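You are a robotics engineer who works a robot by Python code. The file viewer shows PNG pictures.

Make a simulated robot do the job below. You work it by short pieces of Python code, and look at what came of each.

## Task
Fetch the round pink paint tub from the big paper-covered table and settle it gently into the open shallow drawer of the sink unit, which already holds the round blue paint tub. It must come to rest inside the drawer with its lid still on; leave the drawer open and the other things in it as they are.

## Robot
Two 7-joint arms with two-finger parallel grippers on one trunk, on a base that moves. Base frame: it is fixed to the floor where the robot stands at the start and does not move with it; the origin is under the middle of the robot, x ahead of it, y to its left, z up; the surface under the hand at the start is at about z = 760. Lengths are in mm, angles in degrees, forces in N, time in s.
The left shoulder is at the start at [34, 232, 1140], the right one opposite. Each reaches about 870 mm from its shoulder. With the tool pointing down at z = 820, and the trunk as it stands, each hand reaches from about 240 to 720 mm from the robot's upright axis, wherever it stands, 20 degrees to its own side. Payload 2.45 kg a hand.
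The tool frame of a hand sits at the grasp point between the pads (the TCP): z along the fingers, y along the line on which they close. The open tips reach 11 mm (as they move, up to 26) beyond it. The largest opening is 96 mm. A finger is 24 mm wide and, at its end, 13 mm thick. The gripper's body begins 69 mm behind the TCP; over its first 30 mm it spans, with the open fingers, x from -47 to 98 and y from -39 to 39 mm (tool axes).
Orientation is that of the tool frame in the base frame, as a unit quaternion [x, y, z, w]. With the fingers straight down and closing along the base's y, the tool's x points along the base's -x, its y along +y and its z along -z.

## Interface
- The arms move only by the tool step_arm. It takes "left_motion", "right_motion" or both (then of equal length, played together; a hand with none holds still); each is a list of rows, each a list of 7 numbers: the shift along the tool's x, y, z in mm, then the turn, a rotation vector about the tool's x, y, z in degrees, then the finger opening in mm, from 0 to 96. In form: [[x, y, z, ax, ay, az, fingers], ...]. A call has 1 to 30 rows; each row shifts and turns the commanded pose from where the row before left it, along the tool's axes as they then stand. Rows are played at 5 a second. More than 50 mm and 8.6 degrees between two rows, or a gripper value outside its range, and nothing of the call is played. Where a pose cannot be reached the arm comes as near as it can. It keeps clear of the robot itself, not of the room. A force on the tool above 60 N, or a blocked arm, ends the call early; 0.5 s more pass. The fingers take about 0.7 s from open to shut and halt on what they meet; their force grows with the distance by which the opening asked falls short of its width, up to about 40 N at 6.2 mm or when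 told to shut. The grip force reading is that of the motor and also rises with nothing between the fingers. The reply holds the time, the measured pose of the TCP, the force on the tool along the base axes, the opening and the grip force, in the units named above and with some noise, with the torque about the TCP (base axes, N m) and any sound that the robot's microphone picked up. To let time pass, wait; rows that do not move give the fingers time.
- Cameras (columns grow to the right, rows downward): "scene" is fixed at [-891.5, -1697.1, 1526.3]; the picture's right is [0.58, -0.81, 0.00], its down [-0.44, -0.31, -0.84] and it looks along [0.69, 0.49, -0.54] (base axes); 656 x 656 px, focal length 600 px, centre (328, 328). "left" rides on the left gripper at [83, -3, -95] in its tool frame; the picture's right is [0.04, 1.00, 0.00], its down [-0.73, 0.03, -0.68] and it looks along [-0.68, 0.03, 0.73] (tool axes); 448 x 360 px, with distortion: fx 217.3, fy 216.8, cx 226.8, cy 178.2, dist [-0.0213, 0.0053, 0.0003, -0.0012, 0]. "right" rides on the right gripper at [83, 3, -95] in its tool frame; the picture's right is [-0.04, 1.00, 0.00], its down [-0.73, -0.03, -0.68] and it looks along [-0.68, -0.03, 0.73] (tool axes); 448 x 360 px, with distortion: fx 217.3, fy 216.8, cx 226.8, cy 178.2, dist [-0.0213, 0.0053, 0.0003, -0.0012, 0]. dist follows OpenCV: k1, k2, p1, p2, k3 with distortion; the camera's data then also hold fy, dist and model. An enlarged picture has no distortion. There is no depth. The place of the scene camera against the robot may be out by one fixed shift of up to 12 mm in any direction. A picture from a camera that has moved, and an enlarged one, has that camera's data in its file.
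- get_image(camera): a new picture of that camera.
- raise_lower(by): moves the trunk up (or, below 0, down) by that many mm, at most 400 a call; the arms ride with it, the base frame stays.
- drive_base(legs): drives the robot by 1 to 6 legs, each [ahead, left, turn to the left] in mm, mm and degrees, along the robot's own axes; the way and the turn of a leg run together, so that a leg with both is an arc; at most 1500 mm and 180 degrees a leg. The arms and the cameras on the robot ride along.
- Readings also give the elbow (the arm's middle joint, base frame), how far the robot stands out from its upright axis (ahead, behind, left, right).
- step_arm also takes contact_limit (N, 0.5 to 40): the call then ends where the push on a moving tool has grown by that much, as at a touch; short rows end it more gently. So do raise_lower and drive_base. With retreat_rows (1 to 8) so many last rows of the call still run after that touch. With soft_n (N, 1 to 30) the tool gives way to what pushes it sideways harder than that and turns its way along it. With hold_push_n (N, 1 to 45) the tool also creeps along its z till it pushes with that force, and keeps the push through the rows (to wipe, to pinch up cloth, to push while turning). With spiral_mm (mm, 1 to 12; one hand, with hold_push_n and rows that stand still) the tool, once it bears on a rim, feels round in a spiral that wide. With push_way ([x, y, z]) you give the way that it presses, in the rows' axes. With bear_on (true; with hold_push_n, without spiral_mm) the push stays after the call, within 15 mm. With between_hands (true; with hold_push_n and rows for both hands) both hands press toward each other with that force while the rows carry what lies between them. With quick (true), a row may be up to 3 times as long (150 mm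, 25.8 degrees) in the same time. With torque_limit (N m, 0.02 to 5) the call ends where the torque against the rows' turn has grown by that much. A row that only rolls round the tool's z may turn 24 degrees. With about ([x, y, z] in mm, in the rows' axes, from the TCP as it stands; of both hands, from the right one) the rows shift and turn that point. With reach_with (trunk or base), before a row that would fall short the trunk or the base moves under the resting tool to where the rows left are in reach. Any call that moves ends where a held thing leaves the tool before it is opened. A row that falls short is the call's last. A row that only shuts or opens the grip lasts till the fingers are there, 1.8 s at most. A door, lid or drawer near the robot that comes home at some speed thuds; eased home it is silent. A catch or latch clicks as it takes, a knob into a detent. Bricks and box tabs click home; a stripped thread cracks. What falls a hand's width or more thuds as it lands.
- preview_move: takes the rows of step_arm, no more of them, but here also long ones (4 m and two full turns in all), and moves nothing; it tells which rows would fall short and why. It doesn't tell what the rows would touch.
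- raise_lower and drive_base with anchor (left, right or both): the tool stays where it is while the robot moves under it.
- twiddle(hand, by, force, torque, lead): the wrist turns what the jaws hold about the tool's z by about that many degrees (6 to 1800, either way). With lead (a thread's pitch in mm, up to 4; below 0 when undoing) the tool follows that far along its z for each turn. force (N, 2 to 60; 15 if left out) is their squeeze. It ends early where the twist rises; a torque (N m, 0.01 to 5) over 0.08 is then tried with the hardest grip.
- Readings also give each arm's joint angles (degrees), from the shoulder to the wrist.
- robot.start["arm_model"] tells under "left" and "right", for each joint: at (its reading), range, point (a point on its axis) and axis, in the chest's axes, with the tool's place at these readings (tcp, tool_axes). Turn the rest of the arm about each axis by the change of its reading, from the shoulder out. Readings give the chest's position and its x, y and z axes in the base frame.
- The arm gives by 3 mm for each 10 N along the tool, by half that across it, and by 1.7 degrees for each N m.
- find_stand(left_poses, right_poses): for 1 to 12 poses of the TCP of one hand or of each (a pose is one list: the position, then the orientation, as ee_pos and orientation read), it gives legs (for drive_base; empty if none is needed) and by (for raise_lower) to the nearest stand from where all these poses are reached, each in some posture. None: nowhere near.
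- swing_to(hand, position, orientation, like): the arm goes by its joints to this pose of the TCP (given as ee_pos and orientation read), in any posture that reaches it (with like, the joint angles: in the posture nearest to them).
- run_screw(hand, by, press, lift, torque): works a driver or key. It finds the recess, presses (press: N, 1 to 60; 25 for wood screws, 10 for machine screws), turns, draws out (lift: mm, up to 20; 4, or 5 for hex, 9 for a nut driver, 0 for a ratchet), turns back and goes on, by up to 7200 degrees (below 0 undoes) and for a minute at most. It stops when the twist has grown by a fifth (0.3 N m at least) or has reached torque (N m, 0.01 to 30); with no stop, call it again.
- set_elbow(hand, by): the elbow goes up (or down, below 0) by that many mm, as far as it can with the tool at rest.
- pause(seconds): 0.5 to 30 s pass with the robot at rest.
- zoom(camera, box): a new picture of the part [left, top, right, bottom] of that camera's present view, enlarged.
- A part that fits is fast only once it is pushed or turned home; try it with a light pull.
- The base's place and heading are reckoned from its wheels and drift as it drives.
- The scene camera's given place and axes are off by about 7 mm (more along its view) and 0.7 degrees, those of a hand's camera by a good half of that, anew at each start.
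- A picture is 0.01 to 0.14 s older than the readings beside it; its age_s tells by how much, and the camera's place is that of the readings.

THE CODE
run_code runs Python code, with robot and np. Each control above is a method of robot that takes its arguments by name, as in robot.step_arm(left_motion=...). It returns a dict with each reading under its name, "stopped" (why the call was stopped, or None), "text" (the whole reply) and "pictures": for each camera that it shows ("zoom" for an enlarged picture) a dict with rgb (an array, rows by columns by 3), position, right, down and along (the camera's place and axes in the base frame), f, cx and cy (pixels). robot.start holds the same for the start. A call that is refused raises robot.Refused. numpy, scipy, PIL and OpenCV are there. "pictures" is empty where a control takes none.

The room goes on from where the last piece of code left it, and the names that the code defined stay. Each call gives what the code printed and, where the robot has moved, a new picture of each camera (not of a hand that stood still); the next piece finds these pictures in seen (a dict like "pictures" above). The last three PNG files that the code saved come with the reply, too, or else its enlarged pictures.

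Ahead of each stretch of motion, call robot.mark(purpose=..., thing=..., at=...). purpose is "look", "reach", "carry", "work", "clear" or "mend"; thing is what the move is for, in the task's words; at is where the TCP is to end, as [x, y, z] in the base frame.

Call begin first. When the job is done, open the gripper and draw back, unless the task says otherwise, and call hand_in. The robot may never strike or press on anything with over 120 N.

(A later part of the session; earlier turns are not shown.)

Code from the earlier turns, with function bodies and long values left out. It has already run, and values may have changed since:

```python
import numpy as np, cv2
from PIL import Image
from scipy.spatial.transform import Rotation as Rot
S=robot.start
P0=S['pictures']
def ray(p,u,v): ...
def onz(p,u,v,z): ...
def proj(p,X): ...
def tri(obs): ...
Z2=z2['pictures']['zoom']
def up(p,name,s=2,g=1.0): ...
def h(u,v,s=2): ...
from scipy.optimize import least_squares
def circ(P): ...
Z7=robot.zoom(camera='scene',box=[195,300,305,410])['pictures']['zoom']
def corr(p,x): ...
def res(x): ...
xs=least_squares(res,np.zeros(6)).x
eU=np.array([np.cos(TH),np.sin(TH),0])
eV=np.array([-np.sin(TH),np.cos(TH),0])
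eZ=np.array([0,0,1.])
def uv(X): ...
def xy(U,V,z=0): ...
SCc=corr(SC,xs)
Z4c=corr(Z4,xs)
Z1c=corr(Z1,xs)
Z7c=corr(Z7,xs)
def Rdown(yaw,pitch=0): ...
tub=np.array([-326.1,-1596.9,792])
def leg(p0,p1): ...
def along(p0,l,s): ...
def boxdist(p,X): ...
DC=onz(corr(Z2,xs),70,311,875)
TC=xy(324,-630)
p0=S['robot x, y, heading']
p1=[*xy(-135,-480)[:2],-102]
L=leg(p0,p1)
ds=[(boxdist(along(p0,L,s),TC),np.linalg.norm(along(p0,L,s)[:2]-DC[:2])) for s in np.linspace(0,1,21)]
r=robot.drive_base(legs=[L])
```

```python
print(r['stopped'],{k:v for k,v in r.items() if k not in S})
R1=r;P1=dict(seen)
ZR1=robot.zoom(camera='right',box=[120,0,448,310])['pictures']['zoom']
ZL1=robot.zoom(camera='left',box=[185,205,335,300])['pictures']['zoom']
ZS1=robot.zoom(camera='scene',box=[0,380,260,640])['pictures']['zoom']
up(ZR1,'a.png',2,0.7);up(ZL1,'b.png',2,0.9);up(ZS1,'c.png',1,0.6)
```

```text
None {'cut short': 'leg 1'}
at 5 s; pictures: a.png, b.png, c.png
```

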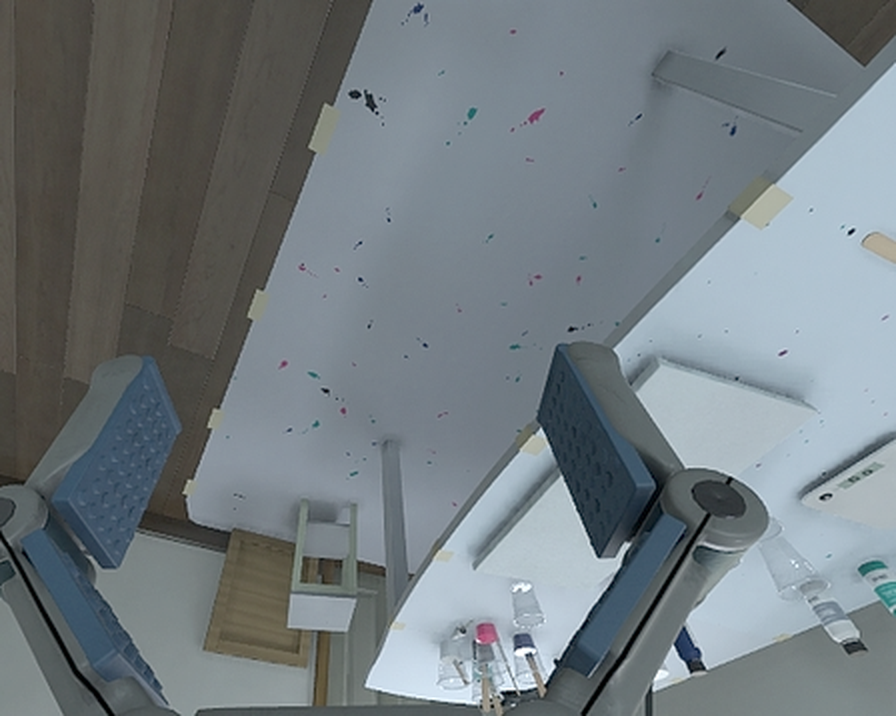

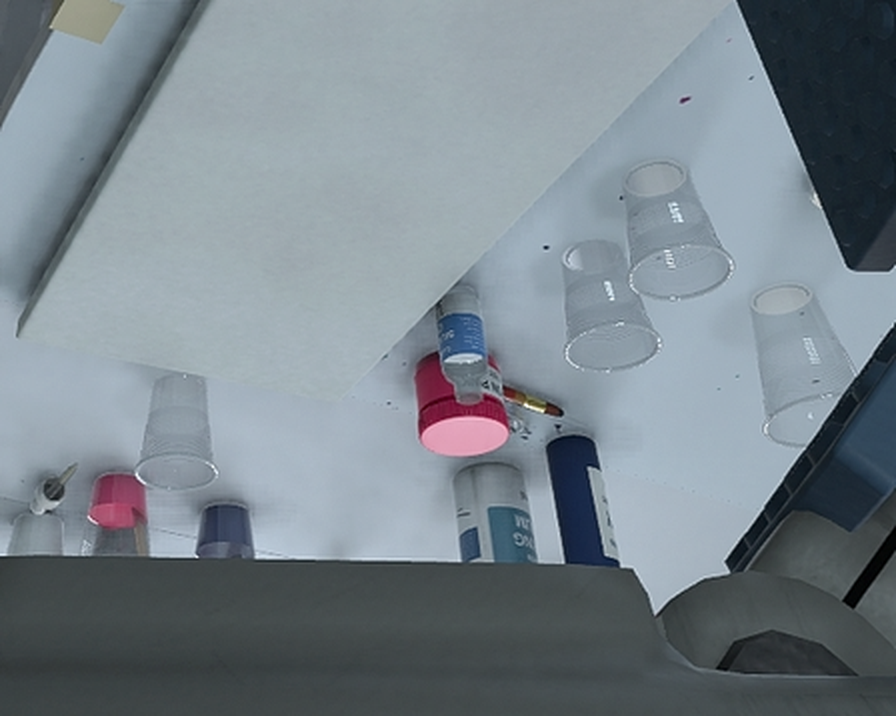

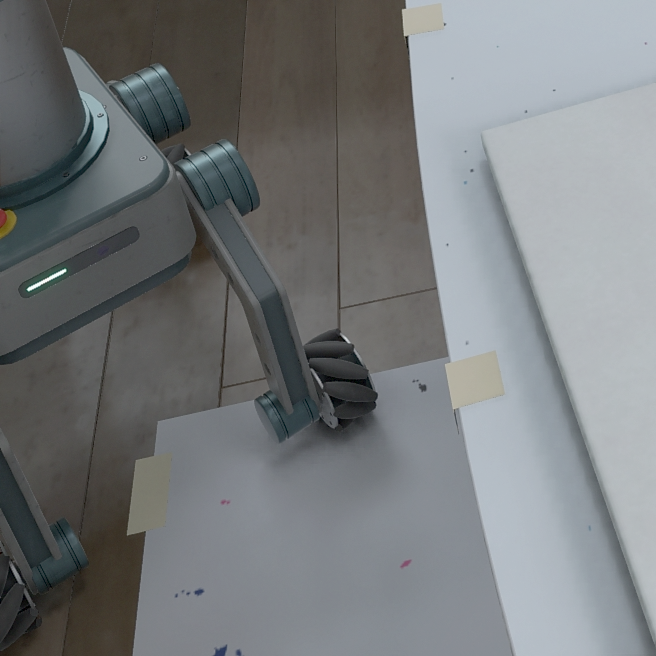

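```python
print('leg1',uv(onz(ZR1,*h(652,77),0)),uv(onz(ZR1,*h(668,51),0)),'leg2',uv(onz(ZR1,*h(384,441),0)),'stool',uv(onz(ZR1,*h(304,501),0)))
print('wheel',uv(onz(corr(ZS1,xs),345,378,62)),uv([*R1['robot x, y, heading'][:2],0]))
L1=P1['left']
for nm,a,b in [('tubtop',(ZL1,*h(464,436)),(Z4c,*h(468,468))),('oiltop',(ZL1,*h(468,398)),(Z1c,53,184)),('brushtip',(ZL1,*h(563,413)),(Z4c,*h(1307,578))),('dot',(ZL1,*h(685,100)),(SCc,*h(770,925))),
  ('cupA rim',(ZL1,*h(613,348)),(SCc,*h(882,936))),('cupB rim',(ZL1,*h(682,271)),(SCc,*h(811,869))),('canvas c',(ZL1,*h(343,401)),(Z1c,146,541)),('canvas c2',(L1,238,161),(SCc,*h(385,865))),('stick',(L1,313,113),(Z7c,177,417)),('stick e',(L1,357,137),(Z7c,573,338))]:
    X,e=tri([a,b]);print(nm,X,uv(X),e)
AM=S['arm_model']
def fk(hand,q):
    m=AM[hand];R=np.eye(3);t=np.zeros(3);pts=[]
    for i in range(7):
        p=np.array(m['point'][i]);pts.append(R@p+t)
        Ri=Rot.from_rotvec(np.array(m['axis'][i])*np.radians(q[i]-m['at'][i])).as_matrix()
        t=R@(p-Ri@p)+t;R=R@Ri
    return R@np.array(m['tcp'])+t,R@np.array(m['tool_axes']).T,np.array(pts)
C=np.array(S['chest axes']).T
p,Rm,pts=fk('left',S['left_joint angles']);print(C@p+S['chest position'],S['left_ee_pos'],C@pts[3]+S['chest position'])
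def ik(hand,stand,X,Rt,q0,dz=0):
    Rb=Rot.from_euler('z',stand[2],degrees=True).as_matrix();Rc=Rb@C;pc=np.r_[stand[:2],0]+Rb@np.array([18,0,1141+dz])
    Xc=Rc.T@(X-pc);Rtc=Rc.T@Rt.as_matrix();rg=np.array(AM[hand]['range'])
    def f(q):
        p,Rm,_=fk(hand,q);return np.r_[p-Xc,5*np.degrees(Rot.from_matrix(Rm@Rtc.T).as_rotvec()),0.01*(q-q0)]
    s=least_squares(f,np.clip(q0,rg[:,0]+1,rg[:,1]-1),bounds=(rg[:,0],rg[:,1]))
    pts=fk(hand,s.x)[2]@Rc.T+pc
    return s.x.round(0),round(np.linalg.norm(s.fun[:6]),1),uv(pts[3])
q0=np.array(S['left_joint angles'])
for U0,V0,hd in [(0,-1200,-104),(30,-1200,-104),(60,-1200,-104),(60,-1250,-104),(60,-1250,-90),(80,-1300,-85),(100,-1400,-70)]:
    st=np.r_[xy(U0,V0)[:2],hd]
    print(U0,V0,hd,ik('left',st,xy(763,-1436,782),Rdown(-59),q0),ik('left',st,xy(763,-1436,930),Rdown(-59),q0))
```

```text
leg1 [ 511.9 -781.3    0. ] [ 508.8 -733.6    0. ] leg2 [  439.2 -2030.      0. ] stool [  276.4 -2490.7     0. ]
wheel [ 160.8 -590.4   62. ] [-127.3 -476.5    0. ]
tubtop [ -359.  -1594.7   821.7] [  729.7 -1462.7   821.7] [19.9, 19.9]
oiltop [ -350.1 -1493.1   842.8] [  672.4 -1378.3   842.8] [19.1, 19.1]
brushtip [ -281.9 -1675.    774.9] [  840.2 -1476.2   774.9] [20.8, 20.8]
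dot [ -195.6 -1335.1   732.7] [  692.2 -1158.3   732.7] [7.6, 7.6]
cupA rim [ -256.2 -1459.3   833.7] [  723.8 -1292.8   833.7] [15.4, 15.4]
cupB rim [ -215.6 -1376.8   831.3] [  703.1 -1203.2   831.3] [13.4, 13.4]
canvas c [ -444.3 -1583.    790.2] [  656.2 -1507.5   790.2] [19.8, 19.8]
canvas c2 [ -374.7 -1027.5   778.9] [  359.  -1033.1   778.9] [13.5, 13.5]
stick [-180.4 -931.3  761.2] [ 448.8 -835.7  761.2] [8.2, 8.2]
stick e [  -64.7 -1021.7   763.5] [ 595.6 -832.7  763.5] [7.8, 7.8]
[ 421.281  152.344 1151.638] [425.4, 153.5, 1148.4] [ 316.134  416.146 1214.439]
0 -1200 -104 (array([  74.,   54.,  -83.,   42.,  -91.,   75., -148.]), np.float64(0.0), array([  551.4, -1212.3,  1068.8])) (array([  89.,   60.,  -82.,   52.,  -94.,   92., -143.]), np.float64(0.0), array([  564.1, -1187.7,  1129.6]))
30 -1200 -104 (array([  74.,   59.,  -84.,   56.,  -92.,   75., -139.]), np.float64(0.0), array([  588.1, -1184.1,  1073.6])) (array([  88.,   64.,  -81.,   64.,  -94.,   92., -136.]), np.float64(0.0), array([  597.1, -1164.6,  1127.9]))
60 -1200 -104 (array([  73.,   62.,  -85.,   66.,  -93.,   74., -132.]), np.float64(0.0), array([  621.4, -1165.3,  1077.8])) (array([  87.,   67.,  -81.,   73.,  -93.,   92., -129.]), np.float64(0.0), array([  628.3, -1147.9,  1127.2]))
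60 -1250 -104 (array([  73.,   71.,  -87.,   74.,  -92.,   71., -131.]), np.float64(0.0), array([  625. , -1167.9,  1090.4])) (array([  87.,   75.,  -82.,   81.,  -92.,   91., -130.]), np.float64(0.0), array([  627.3, -1148.2,  1131. ]))
60 -1250 -90 (array([  76.,   46.,  -85.,   58.,  -96.,   77., -137.]), np.float64(0.0), array([  593.4, -1177.6,  1064.3])) (array([  89.,   50.,  -82.,   65.,  -95.,   93., -134.]), np.float64(0.0), array([  603.7, -1160.8,  1124.7]))
80 -1300 -85 (array([  76.,   48.,  -86.,   67.,  -98.,   77., -135.]), np.float64(0.0), array([  605.6, -1170.1,  1064.5])) (array([  88.,   52.,  -81.,   74.,  -94.,   93., -132.]), np.float64(0.0), array([  613.7, -1155.3,  1122.4]))
100 -1400 -70 (array([  77.,   40.,  -87.,   68.,  -99.,   78., -140.]), np.float64(0.0), array([  580.8, -1185. ,  1059.9])) (array([  89.,   44.,  -82.,   75.,  -95.,   93., -138.]), np.float64(0.0), array([  588.2, -1170.5,  1121.1]))
at 5 s; pictures: none, as the robot has not moved
```

```python
M1=[((ZL1,*h(464,436)),(Z4c,*h(468,468))),((ZL1,*h(468,398)),(Z1c,53,184)),((ZL1,*h(563,413)),(Z4c,*h(1307,578))),((ZL1,*h(613,348)),(SCc,*h(882,936))),((ZL1,*h(682,271)),(SCc,*h(811,869))),((ZL1,*h(343,401)),(Z1c,146,541)),((L1,238,161),(SCc,*h(385,865))),((L1,313,113),(Z7c,177,417)),((L1,357,137),(Z7c,573,338)),((L1,340,68),(Z7c,80,275)),((L1,378,109),(Z7c,468,237))]
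def od(p,x,c):
    R=Rot.from_euler('z',x[2],degrees=True);q=dict(p)
    for k in('right','down','along'):q[k]=R.apply(p[k])
    q['position']=R.apply(np.array(p['position'])-c)+c+[x[0],x[1],0];return q
c1=np.r_[R1['robot x, y, heading'][:2],0]
def f(x):
    o=[]
    for a,b in M1:
        o1,d1=ray(od(a[0],x,c1),*a[1:]);o2,d2=ray(*b);n=np.cross(d1,d2);o.append((o1-o2)@n/np.linalg.norm(n)/3)
    return np.r_[o,x[:2]/12]
xo=least_squares(f,np.zeros(3)).x;print(xo,f(xo))
for a,b in M1:
    X,e=tri([(od(a[0],xo,c1),*a[1:]),b]);print(uv(X),e)
ptrue=np.array(R1['robot x, y, heading'])+xo
L=leg(ptrue,[*xy(50,-1200)[:2],ptrue[2]]);print(ptrue,L)
assert abs(xo[2])<3.5 and np.linalg.norm(xo[:2])<40
robot.mark(purpose='reach',thing='round pink paint tub',at=[-360,-1595,785])
r=robot.drive_base(legs=[L]);print(r['text'])
```

```text
[-5.439 -4.596  2.426] [-0.21  -0.774 -0.759  0.451  0.762  0.914 -1.046 -0.042  0.359 -0.146
  0.798 -0.453 -0.383]
[  757.8 -1442.5   808.1] [0.3, 0.3]
[  696.  -1357.8   831.7] [1.2, 1.2]
[  873.4 -1454.8   757.8] [1.1, 1.1]
[  746.6 -1269.9   822.3] [0.7, 0.7]
[  722.9 -1180.1   821.1] [1.1, 1.1]
[  682.9 -1490.6   777.9] [1.4, 1.4]
[  370.2 -1022.8   775.1] [1.6, 1.6]
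[ 456.6 -820.9  755.6] [0.1, 0.1]
[ 605.5 -811.9  755.4] [0.5, 0.5]
[ 433.4 -717.7  754.2] [0.2, 0.2]
[ 582.  -735.   756.2] [1.2, 1.2]
[-405.239 -293.396 -101.574] [717.6418677431147, -174.00448661157455, 0.0]
t: 9.0
left_ee_pos: [-700.9, -1376.4, 1146.4]
left_orientation: [0.789, 0.615, 0.002, -0.001]
left_ft_force: [0.3, 0.3, 0.6]
left_torque: [0.01, -0.05, 0.02]
left_gripper_width: 96.2
left_grasp_force: 0.0
left_joint angles: [106.3, 37.0, -67.8, 105.2, -71.3, 115.2, -105.7]
left_elbow: [-414.4, -1333.0, 1214.3]
right_ee_pos: [-1002.7, -1297.0, 1166.6]
right_orientation: [0.788, 0.615, 0.001, -0.001]
right_ft_force: [0.1, -0.2, -0.1]
right_torque: [0.02, -0.03, 0.01]
right_gripper_width: 96.1
right_grasp_force: 0.1
right_joint angles: [110.4, 37.8, -69.9, 103.6, -68.6, 115.2, -107.0]
right_elbow: [-1224.5, -1122.2, 1233.2]
trunk travel left (down, up): [-309.0, 258.0]
robot x, y, heading: [-744.3, -926.4, -104.0]
stands out: [475.0, 298.0, 490.0, 497.0]
chest position: [-750.2, -946.4, 1140.2]
chest axes: [[-0.2431, -0.9671, -0.0748], [0.9698, -0.2439, 0.0016], [-0.0198, -0.0722, 0.9972]]
at 9 s; pictures: scene, right, left
```

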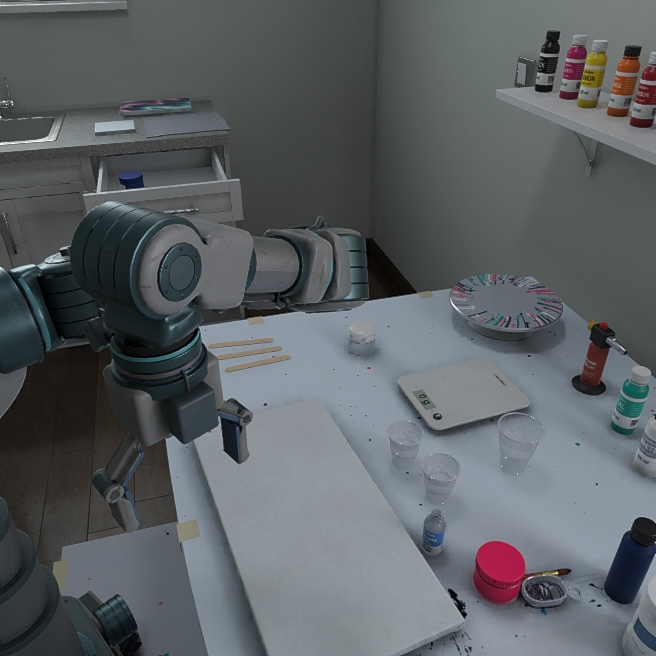

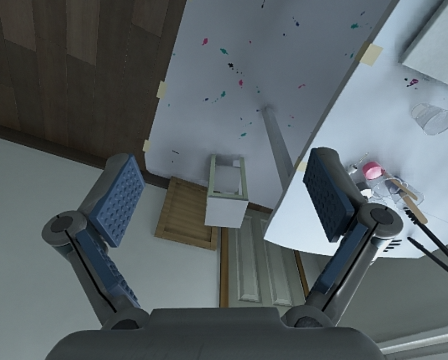

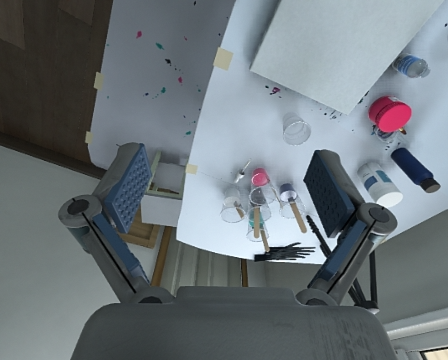

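```python
R2=r;P2=dict(seen)
ZL2=robot.zoom(camera='left',box=[335,50,448,165])['pictures']['zoom']
ZL2b=robot.zoom(camera='left',box=[205,130,448,330])['pictures']['zoom']
up(ZL2,'a.png',2,0.9);up(ZL2b,'b.png',2,0.9)
```

```text
at 9 s; pictures: a.png, b.png
```

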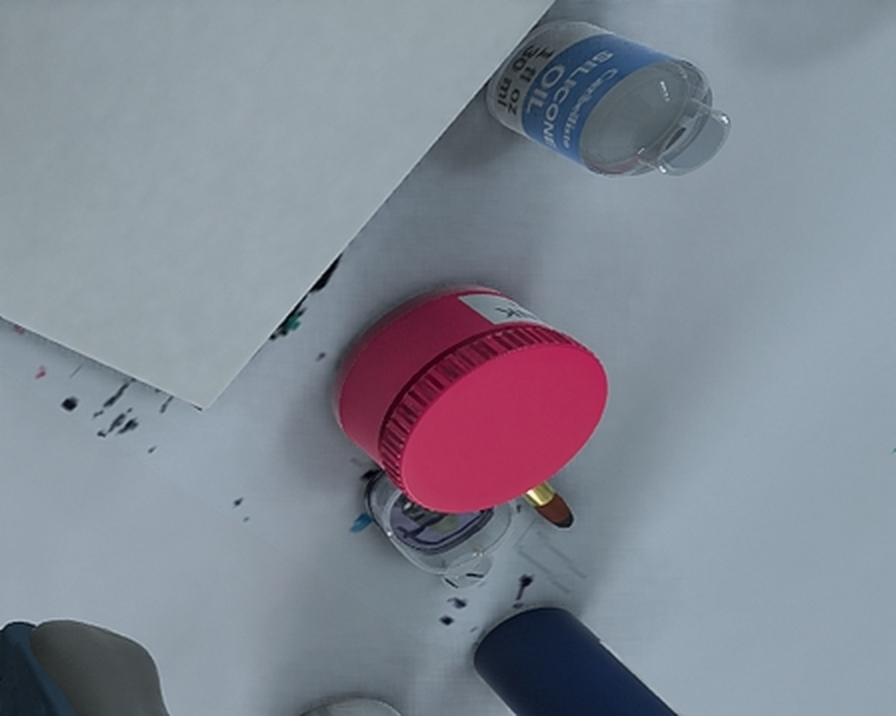

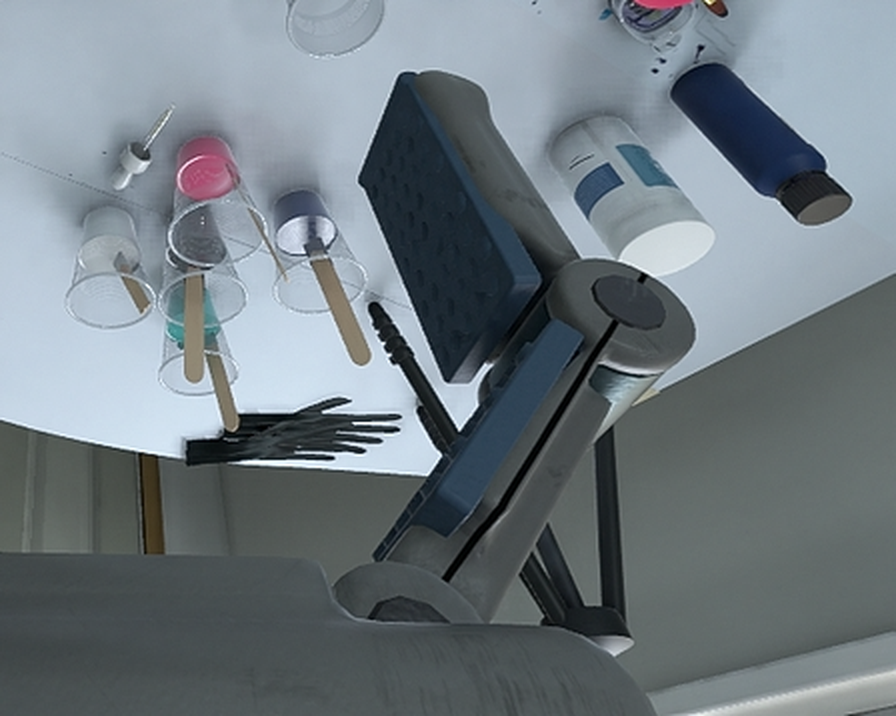

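```python
top2=[(402,470),(420,420),(470,372),(530,347),(580,350),(607,385),(595,430),(550,477),(490,507),(440,511),(410,495)]
for z in (802,807,812):print(z,circ([onz(ZL2,*h(*q),z) for q in top2]))
c2,_,_=circ([onz(ZL2,*h(*q),807) for q in top2])
print('tripod foot',uv(onz(ZL2b,*h(374,305),755)),'tub',uv([*c2,807]))
def rows_to(p0,R0,wps,grip,step=40,rstep=7,ease=True):
    # smooth path through waypoints [(pos,Rot),...]; returns rows in the tool's axes
    from scipy.spatial.transform import Slerp
    P=np.array([p0]+[w[0] for w in wps],float);Rs=Rot.concatenate([R0]+[w[1] for w in wps])
    d=[max(np.linalg.norm(P[i+1]-P[i])/step,np.degrees((Rs[i].inv()*Rs[i+1]).magnitude())/rstep,1e-6) for i in range(len(P)-1)]
    s=np.r_[0,np.cumsum(d)];n=int(np.ceil(s[-1]+(1.0 if ease else 0)))
    w=np.ones(n)
    if ease and n>2:w[0]=w[-1]=0.5
    t=np.clip(np.cumsum(w)/w.sum()*s[-1],0,s[-1]);sl=Slerp(s,Rs);rows=[];pp=P[0];Rp=R0
    for ti in t:
        p=np.array([np.interp(ti,s,P[:,k]) for k in range(3)]);Rn=sl(ti)
        rows.append([*map(float,Rp.inv().apply(p-pp)),*map(float,np.degrees((Rp.inv()*Rn).as_rotvec())),float(grip)]);pp=p;Rp=Rn
    return rows
def bez(p0,R0,ctrl,p1,R1,n=20):
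    dv=(R0.inv()*R1).as_rotvec();p0,ctrl,p1=map(lambda a:np.array(a,float),(p0,ctrl,p1))
    return [((1-t)**2*p0+2*t*(1-t)*ctrl+t*t*p1,R0*Rot.from_rotvec(dv*t)) for t in np.linspace(0,1,n+1)[1:]]
def cur(r,hand='left'):return np.array(r[hand+'_ee_pos'],float),Rot.from_quat(r[hand+'_orientation'])
YAW=-62
p,R=cur(R2);hov=np.r_[c2,880]
rows=rows_to(p,R,bez(p,R,np.r_[c2,1080],hov,Rdown(YAW)),96)
print(len(rows),hov);print(robot.preview_move(left_motion=rows)['text'])
```

```text
802 (array([ -365. , -1594.2]), np.float64(32.8), np.float64(0.16))
807 (array([ -368.7, -1590.9]), np.float64(32.4), np.float64(0.16))
812 (array([ -372.3, -1587.5]), np.float64(32.1), np.float64(0.16))
tripod foot [  841.1 -1866.3   755. ] tub [  719.8 -1465.9   807. ]
14 [ -368.7 -1590.9   880. ]
every row is in reach
at 9 s; pictures: scene
```

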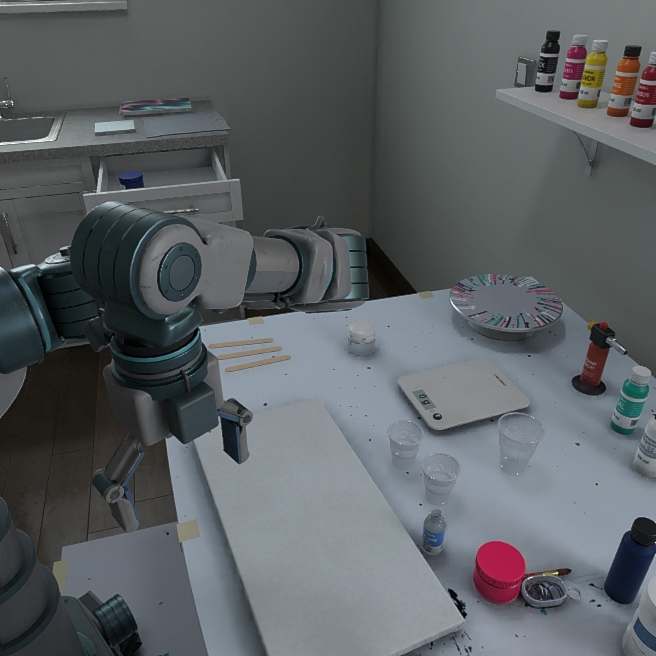

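```python
robot.mark(purpose='reach',thing='round pink paint tub',at=[float(c2[0]),float(c2[1]),788])
r=robot.step_arm(left_motion=rows);print(r['text']);R3=r
ZL3=robot.zoom(camera='left',box=[110,0,340,185])['pictures']['zoom']
ZS3=robot.zoom(camera='scene',box=[400,390,640,630])['pictures']['zoom']
up(ZL3,'a.png',2,0.9);up(ZS3,'b.png',1,0.8)
```

```text
t: 12.8
left_ee_pos: [-366.1, -1588.7, 882.9]
left_orientation: [0.514, 0.858, 0.001, 0.001]
left_ft_force: [0.2, 0.1, -0.4]
left_torque: [0.03, -0.03, -0.02]
left_gripper_width: 96.2
left_grasp_force: 0.0
left_joint angles: [93.2, 59.9, -97.7, 63.8, -86.9, 82.1, -134.0]
left_elbow: [-301.5, -1272.6, 1135.6]
right_ee_pos: [-998.2, -1298.5, 1168.0]
right_orientation: [0.789, 0.615, 0.0, -0.003]
right_ft_force: [-0.3, 0.4, -0.3]
right_torque: [0.01, 0.01, -0.02]
right_gripper_width: 96.1
right_grasp_force: 0.0
right_joint angles: [110.2, 37.9, -69.9, 103.5, -68.7, 115.2, -107.2]
right_elbow: [-1227.0, -1121.3, 1231.1]
left joints allow a turn about the tool's z of: [30.0, -300.0]
trunk travel left (down, up): [-309.0, 258.0]
robot x, y, heading: [-742.6, -922.7, -104.1]
stands out: [604.0, 300.0, 591.0, 494.0]
chest position: [-745.2, -942.6, 1141.0]
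chest axes: [[-0.2433, -0.9672, -0.0728], [0.9698, -0.2439, -0.0017], [-0.0161, -0.071, 0.9973]]
at 13 s; pictures: scene, right, left, a.png, b.png
```

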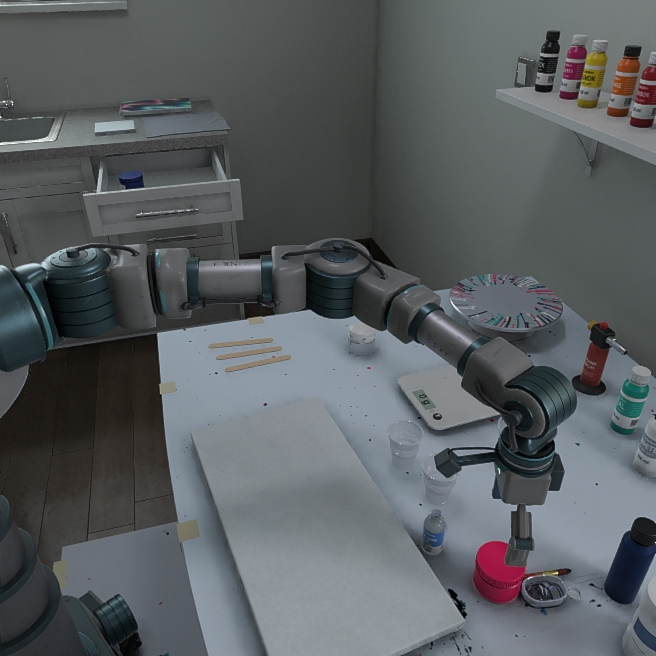

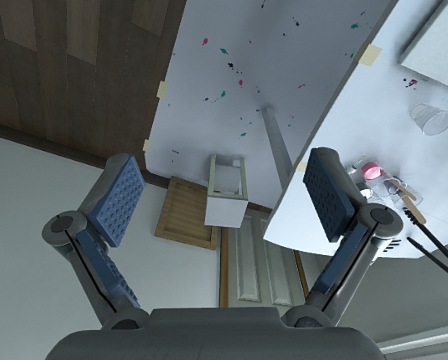

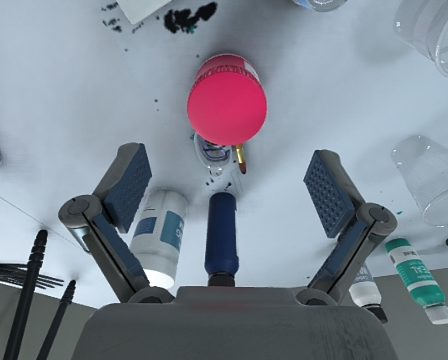

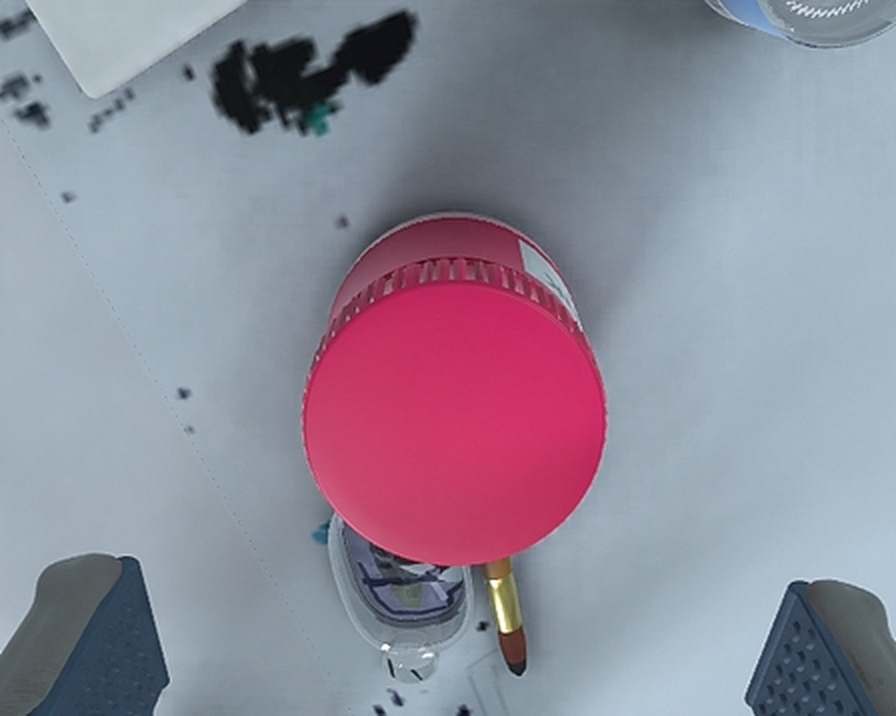

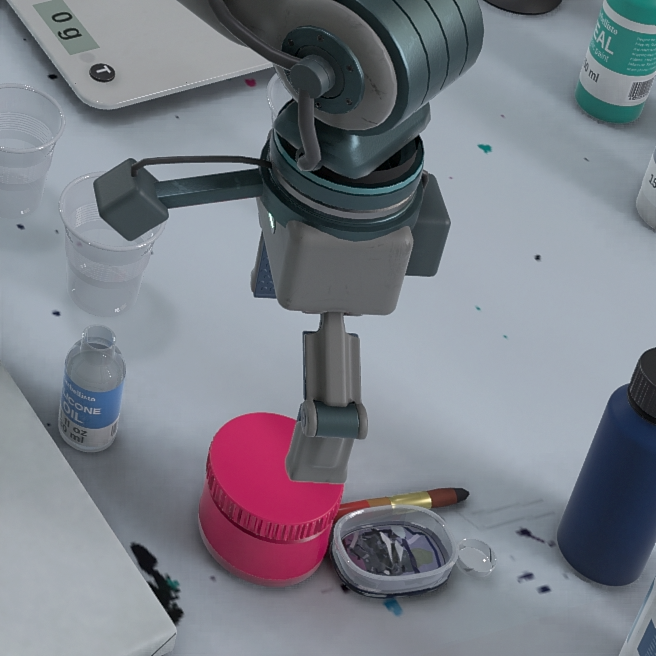

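```python
top3=[(455,280),(385,298),(330,350),(305,425),(325,495),(385,548),(460,566),(540,540),(592,480),(604,415),(580,345),(525,297)]
for z in (800,805,810,815):print(z,circ([onz(ZL3,*h(*q),z) for q in top3]),circ([onz(ZL2,*h(*q),z) for q in top2]))
for nm,a,b in [('dot1',(342,221),(321,357)),('dot2',(183,393),(238,502)),('brush',(519,675),(570,525)),('canvas',(92,97),(205,407)),('teal',(319,118),(291,324))]:
    print(nm,tri([(ZL3,*h(*a)),(ZL2,*h(*b))]))
p,R=cur(R3)
L3=seen['left']
print('tips',proj(ZL3,[p+R.apply([12,-48,11]),p+R.apply([-12,-48,11]),p+R.apply([12,48,11]),p+R.apply([-12,48,11])])*2)
print('oil in tool',R.inv().apply(onz(ZL2,*h(695,143),832)-p))
```

```text
800 (array([ -366.1, -1592.3]), np.float64(34.3), np.float64(0.21)) (array([ -363.6, -1595.6]), np.float64(33.0), np.float64(0.17))
805 (array([ -367.4, -1590.2]), np.float64(33.3), np.float64(0.21)) (array([ -367.2, -1592.2]), np.float64(32.6), np.float64(0.16))
810 (array([ -368.6, -1588.1]), np.float64(32.3), np.float64(0.2)) (array([ -370.8, -1588.9]), np.float64(32.2), np.float64(0.16))
815 (array([ -369.9, -1586. ]), np.float64(31.4), np.float64(0.2)) (array([ -374.5, -1585.5]), np.float64(31.8), np.float64(0.16))
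dot1 (array([ -407.6, -1577.6,   753. ]), [0.9, 0.9])
dot2 (array([ -427.3, -1639.2,   751.9]), [0.3, 0.3])
brush (array([ -287.8, -1679.2,   752.8]), [0.2, 0.2])
canvas (array([ -460.2, -1576. ,   777.4]), [0.5, 0.5])
teal (array([ -421.2, -1561.6,   752.3]), [1.1, 1.1])
tips [[156.609 551.312]
 [184.989 669.294]
 [778.659 573.032]
 [736.504 686.585]]
oil in tool [87.671 52.969 50.985]
at 13 s; pictures: none, as the robot has not moved
```

```python
G=np.array([-367.8,-1589.5,786.])
p,R=cur(R3)
rows=rows_to(p,R,[(G,Rdown(YAW))],96,step=22)
robot.mark(purpose='reach',thing='round pink paint tub',at=G.tolist())
r=robot.step_arm(left_motion=rows);print(r['stopped'],r['left_ee_pos'],r['left_ft_force'])
if r['stopped'] is None and np.linalg.norm(np.array(r['left_ee_pos'])-G)<4.5 and np.linalg.norm(r['left_ft_force'])<3:
    r=robot.step_arm(left_motion=[[0,0,0,0,0,0,74],[0,0,0,0,0,0,61],[0,0,0,0,0,0,61]])
print(r['text']);R4=r
ZS4=robot.zoom(camera='scene',box=[420,480,590,650])['pictures']['zoom']
```

```text
None [-370.5, -1589.3, 784.9] [-0.4, -0.6, -0.4]
t: 15.9
left_ee_pos: [-370.2, -1589.7, 785.1]
left_orientation: [0.514, 0.858, -0.002, 0.001]
left_ft_force: [0.1, -0.2, 0.6]
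left_mean force: [-0.05, -0.17, -0.1]
left_torque: [0.02, -0.06, -0.01]
left_gripper_width: 64.9
left_grasp_force: 23.6
left_joint angles: [82.3, 55.7, -97.7, 57.1, -86.2, 71.4, -136.6]
left_elbow: [-321.2, -1287.7, 1094.9]
right_ee_pos: [-998.1, -1298.6, 1168.0]
right_orientation: [0.789, 0.615, 0.0, -0.003]
right_ft_force: [-1.2, -0.3, -0.8]
right_mean force: [0.15, 0.14, -0.08]
right_torque: [-0.03, 0.02, 0.02]
right_gripper_width: 96.1
right_grasp_force: 0.1
right_joint angles: [110.3, 37.9, -69.9, 103.5, -68.7, 115.2, -107.2]
right_elbow: [-1227.0, -1121.3, 1231.1]
left joints allow a turn about the tool's z of: [30.0, -310.0]
trunk travel left (down, up): [-309.0, 258.0]
robot x, y, heading: [-742.6, -922.7, -104.1]
stands out: [600.0, 300.0, 582.0, 494.0]
chest position: [-745.2, -942.6, 1141.1]
chest axes: [[-0.2433, -0.9672, -0.0729], [0.9698, -0.2439, -0.0016], [-0.0162, -0.071, 0.9973]]
at 16 s; pictures: scene, left, 033_zoom.png
```

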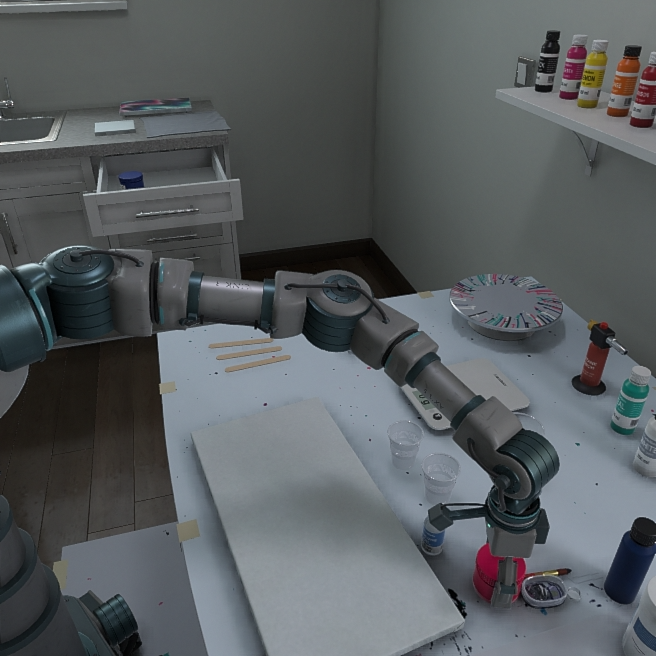

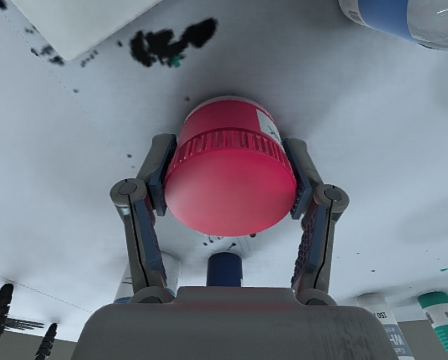

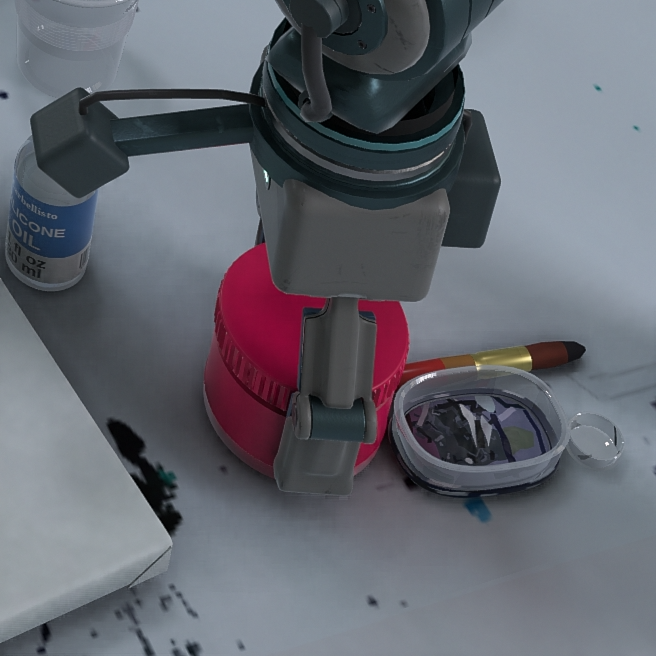

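```python
p,R=cur(R4)
robot.mark(purpose='carry',thing='round pink paint tub',at=[*map(float,xy(450,372)[:2]),793])
rows=[[*map(float,R.inv().apply([0,0,d])),0,0,0,61] for d in (6,14,25,30,25,10)]
r=robot.step_arm(left_motion=rows);print(r['text']);R5=r
ZS5=robot.zoom(camera='scene',box=[420,450,620,650])['pictures']['zoom']
```

```text
t: 17.4
left_ee_pos: [-368.7, -1590.0, 895.9]
left_orientation: [0.514, 0.858, -0.002, 0.0]
left_ft_force: [0.0, 0.2, -0.6]
left_torque: [-0.01, -0.01, -0.01]
left_gripper_width: 64.9
left_grasp_force: 23.4
left_joint angles: [93.1, 60.0, -94.9, 63.8, -87.9, 84.2, -134.0]
left_elbow: [-300.1, -1275.7, 1135.7]
right_ee_pos: [-998.2, -1298.7, 1167.9]
right_orientation: [0.789, 0.615, 0.0, -0.003]
right_ft_force: [0.2, 0.1, 0.3]
right_torque: [0.02, 0.01, 0.01]
right_gripper_width: 96.1
right_grasp_force: 0.2
right_joint angles: [110.2, 37.9, -69.9, 103.5, -68.7, 115.2, -107.2]
right_elbow: [-1227.0, -1121.3, 1231.1]
left joints allow a turn about the tool's z of: [30.0, -300.0]
trunk travel left (down, up): [-309.0, 258.0]
robot x, y, heading: [-742.6, -922.7, -104.1]
stands out: [600.0, 300.0, 590.0, 494.0]
chest position: [-745.2, -942.8, 1141.0]
chest axes: [[-0.2433, -0.9672, -0.073], [0.9698, -0.2439, -0.0017], [-0.0162, -0.0712, 0.9973]]
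at 17 s; pictures: scene, left, 036_zoom.png
```

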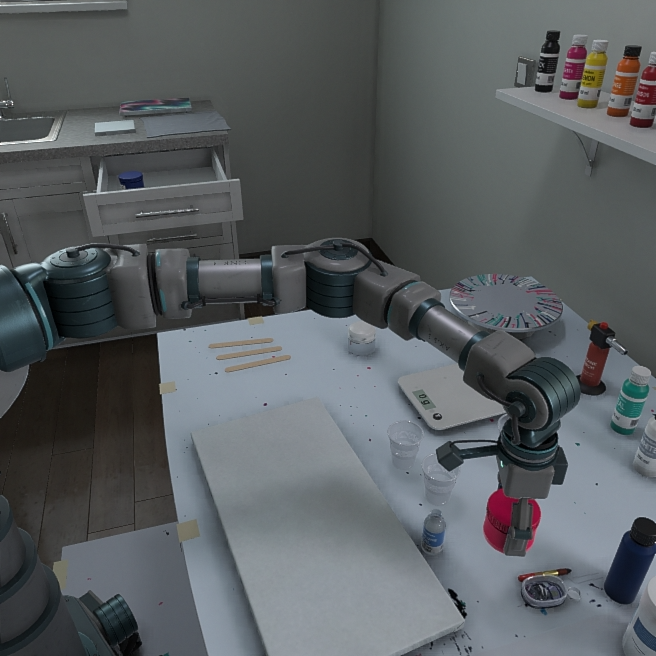

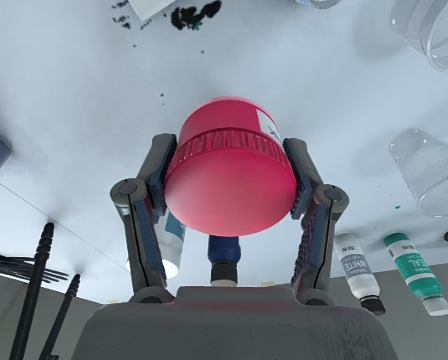

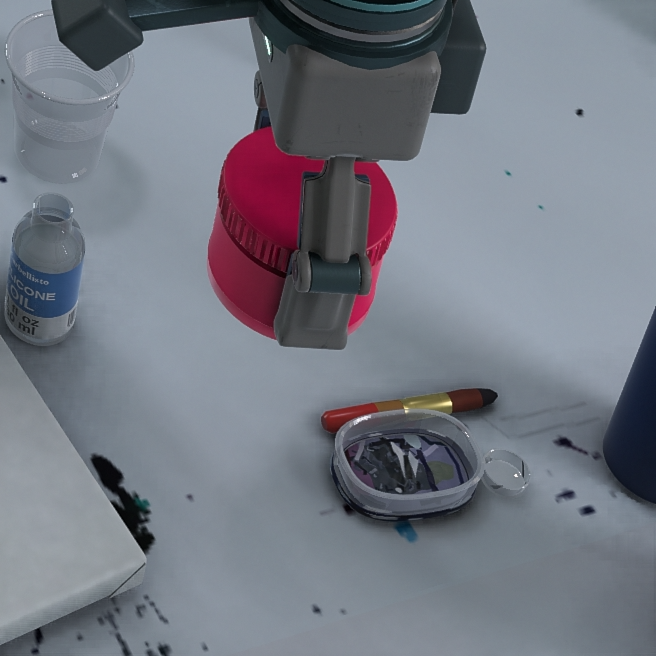

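```python
po=np.array(R5['robot x, y, heading'])
Rz=lambda a:Rot.from_euler('z',a,degrees=True)
pt=np.r_[(xy(757.8,-1442.5)-Rz(2.4).apply([-367.8-po[0],-1589.5-po[1],0]))[:2],po[2]+2.4]
print('true',uv([*pt[:2],0]),pt[2])
pa=np.r_[xy(-40,-620)[:2],pt[2]];pb=np.r_[xy(60,-205)[:2],-34]
La,Lb=leg(pt,pa),leg(pa,pb);print(La,Lb)
path=[along(pt,La,s) for s in np.linspace(0,1,15)]+[along(pa,Lb,s) for s in np.linspace(0,1,21)]
cl=[min(boxdist(q,xy(510,-725)) for q in path),min(np.linalg.norm(q[:2]-TC[:2]) for q in path),min(np.linalg.norm(q[:2]-DC[:2]) for q in path)];print(cl)
print(ik('left',pb,xy(450,372,793),Rdown(-34+50),np.array(R5['left_joint angles'])))
p,R=cur(R5)
carry=np.r_[po[:2],0]+Rz(po[2]+48).apply([600,0,985])
rows=rows_to(p,R,bez(p,R,p+[0,0,85],carry,Rdown(po[2]+48)),61,step=32)
pv=robot.preview_move(left_motion=rows)['text'];print(pv)
assert 'every row' in pv and cl[0]>80 and cl[1]>220 and cl[2]>220
robot.mark(purpose='carry',thing='round pink paint tub',at=[*map(float,xy(450,372)[:2]),793])
r=robot.step_arm(left_motion=rows);print(r['stopped'],r['left_ee_pos'],r['left_gripper_width'])
if r['stopped'] is None and r['left_gripper_width']>63:
    r=robot.drive_base(legs=[La,Lb])
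print(r['text']);R6=r
```

```text
true [   34.8 -1192.7     0. ] -101.69999999999999
[-542.5457005535294, 198.08151286387331, 0.0] [-117.96194420257325, 437.12388222064726, 67.69999999999999]
[np.float64(155.01098921745367), np.float64(305.4739784697687), np.float64(270.07899965090616)]
(array([  83.,   76., -101.,   85.,  -91.,   69., -121.]), np.float64(0.0), array([ 153.2,  363.3, 1114.1]))
every row is in reach
None [-406.0, -1422.7, 985.9] 64.9
t: 26.2
left_ee_pos: [508.1, -74.7, 984.6]
left_orientation: [-0.112, 0.994, 0.001, -0.002]
left_ft_force: [-0.2, -0.2, -0.9]
left_torque: [-0.01, 0.02, 0.0]
left_gripper_width: 64.9
left_grasp_force: 23.7
left_joint angles: [104.8, 82.9, -92.2, 111.1, -85.7, 97.4, -103.8]
left_elbow: [335.4, 192.5, 1150.9]
right_ee_pos: [181.0, -584.1, 1167.7]
right_orientation: [0.301, 0.954, 0.0, -0.002]
right_ft_force: [0.6, 0.3, -0.1]
right_torque: [-0.01, 0.0, -0.04]
right_gripper_width: 96.1
right_grasp_force: 0.0
right_joint angles: [110.3, 37.8, -69.9, 103.3, -68.7, 115.3, -107.3]
right_elbow: [-67.1, -733.7, 1229.9]
trunk travel left (down, up): [-308.0, 259.0]
robot x, y, heading: [-75.4, -211.6, -35.2]
stands out: [472.0, 305.0, 637.0, 493.0]
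chest position: [-60.1, -220.8, 1139.7]
chest axes: [[0.8174, -0.5714, -0.0729], [0.5728, 0.8197, -0.0019], [0.0609, -0.0402, 0.9973]]
cut short: leg 2
at 26 s; pictures: scene, right, left
```

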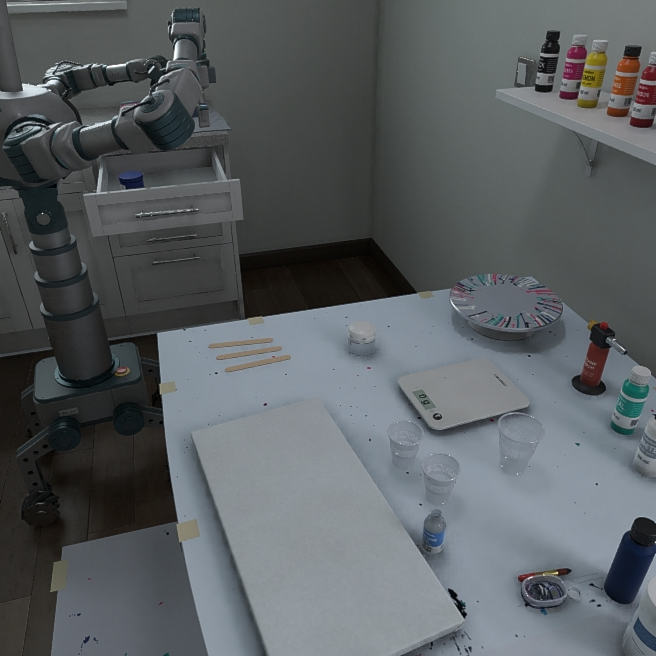

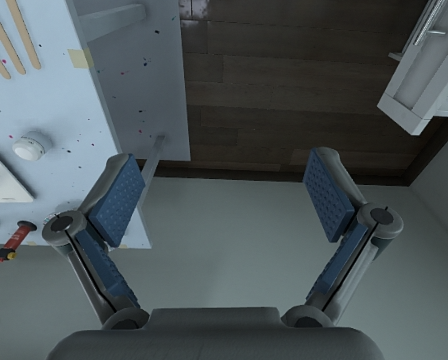

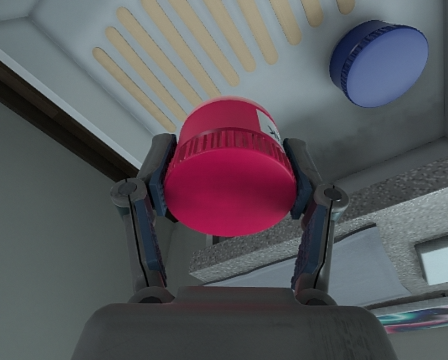

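```python
P6=dict(seen);L6=P6['left']
a=(255*(L6['rgb']/255.)**0.75).astype(np.uint8)
Image.fromarray(a).resize((1344,1080),Image.LANCZOS).save('a.png')
def ortho(p,z,U0,U1,V0,V1,s=1.5):
    Us,Vs=np.meshgrid(np.arange(U0,U1,1/s),np.arange(V1,V0,-1/s))
    X=Us.reshape(-1,1)*eU+Vs.reshape(-1,1)*eV+z*eZ
    q=proj(p,X).astype(np.float32).reshape(*Us.shape,2)
    im=cv2.remap((255*(p['rgb']/255.)**0.75).astype(np.uint8),q[...,0],q[...,1],cv2.INTER_CUBIC)
    for U in range(U0,U1,50):cv2.line(im,(int((U-U0)*s),0),(int((U-U0)*s),im.shape[0]),(0,200,0),1);cv2.putText(im,str(U),(int((U-U0)*s)+2,12),0,0.4,(255,255,0))
    for V in range(V0,V1,50):cv2.line(im,(0,int((V1-V)*s)),(im.shape[1],int((V1-V)*s)),(0,200,0),1);cv2.putText(im,str(V),(2,int((V1-V)*s)-2),0,0.4,(255,255,0))
    return im
Image.fromarray(ortho(L6,760,100,700,0,600)).save('b.png')
Image.fromarray(ortho(P0['left'],760,100,700,0,600)).save('c.png')
print(uv(R6['left_ee_pos']))
```

```text
[441.  263.2 984.6]
at 26 s; pictures: a.png, b.png, c.png
```

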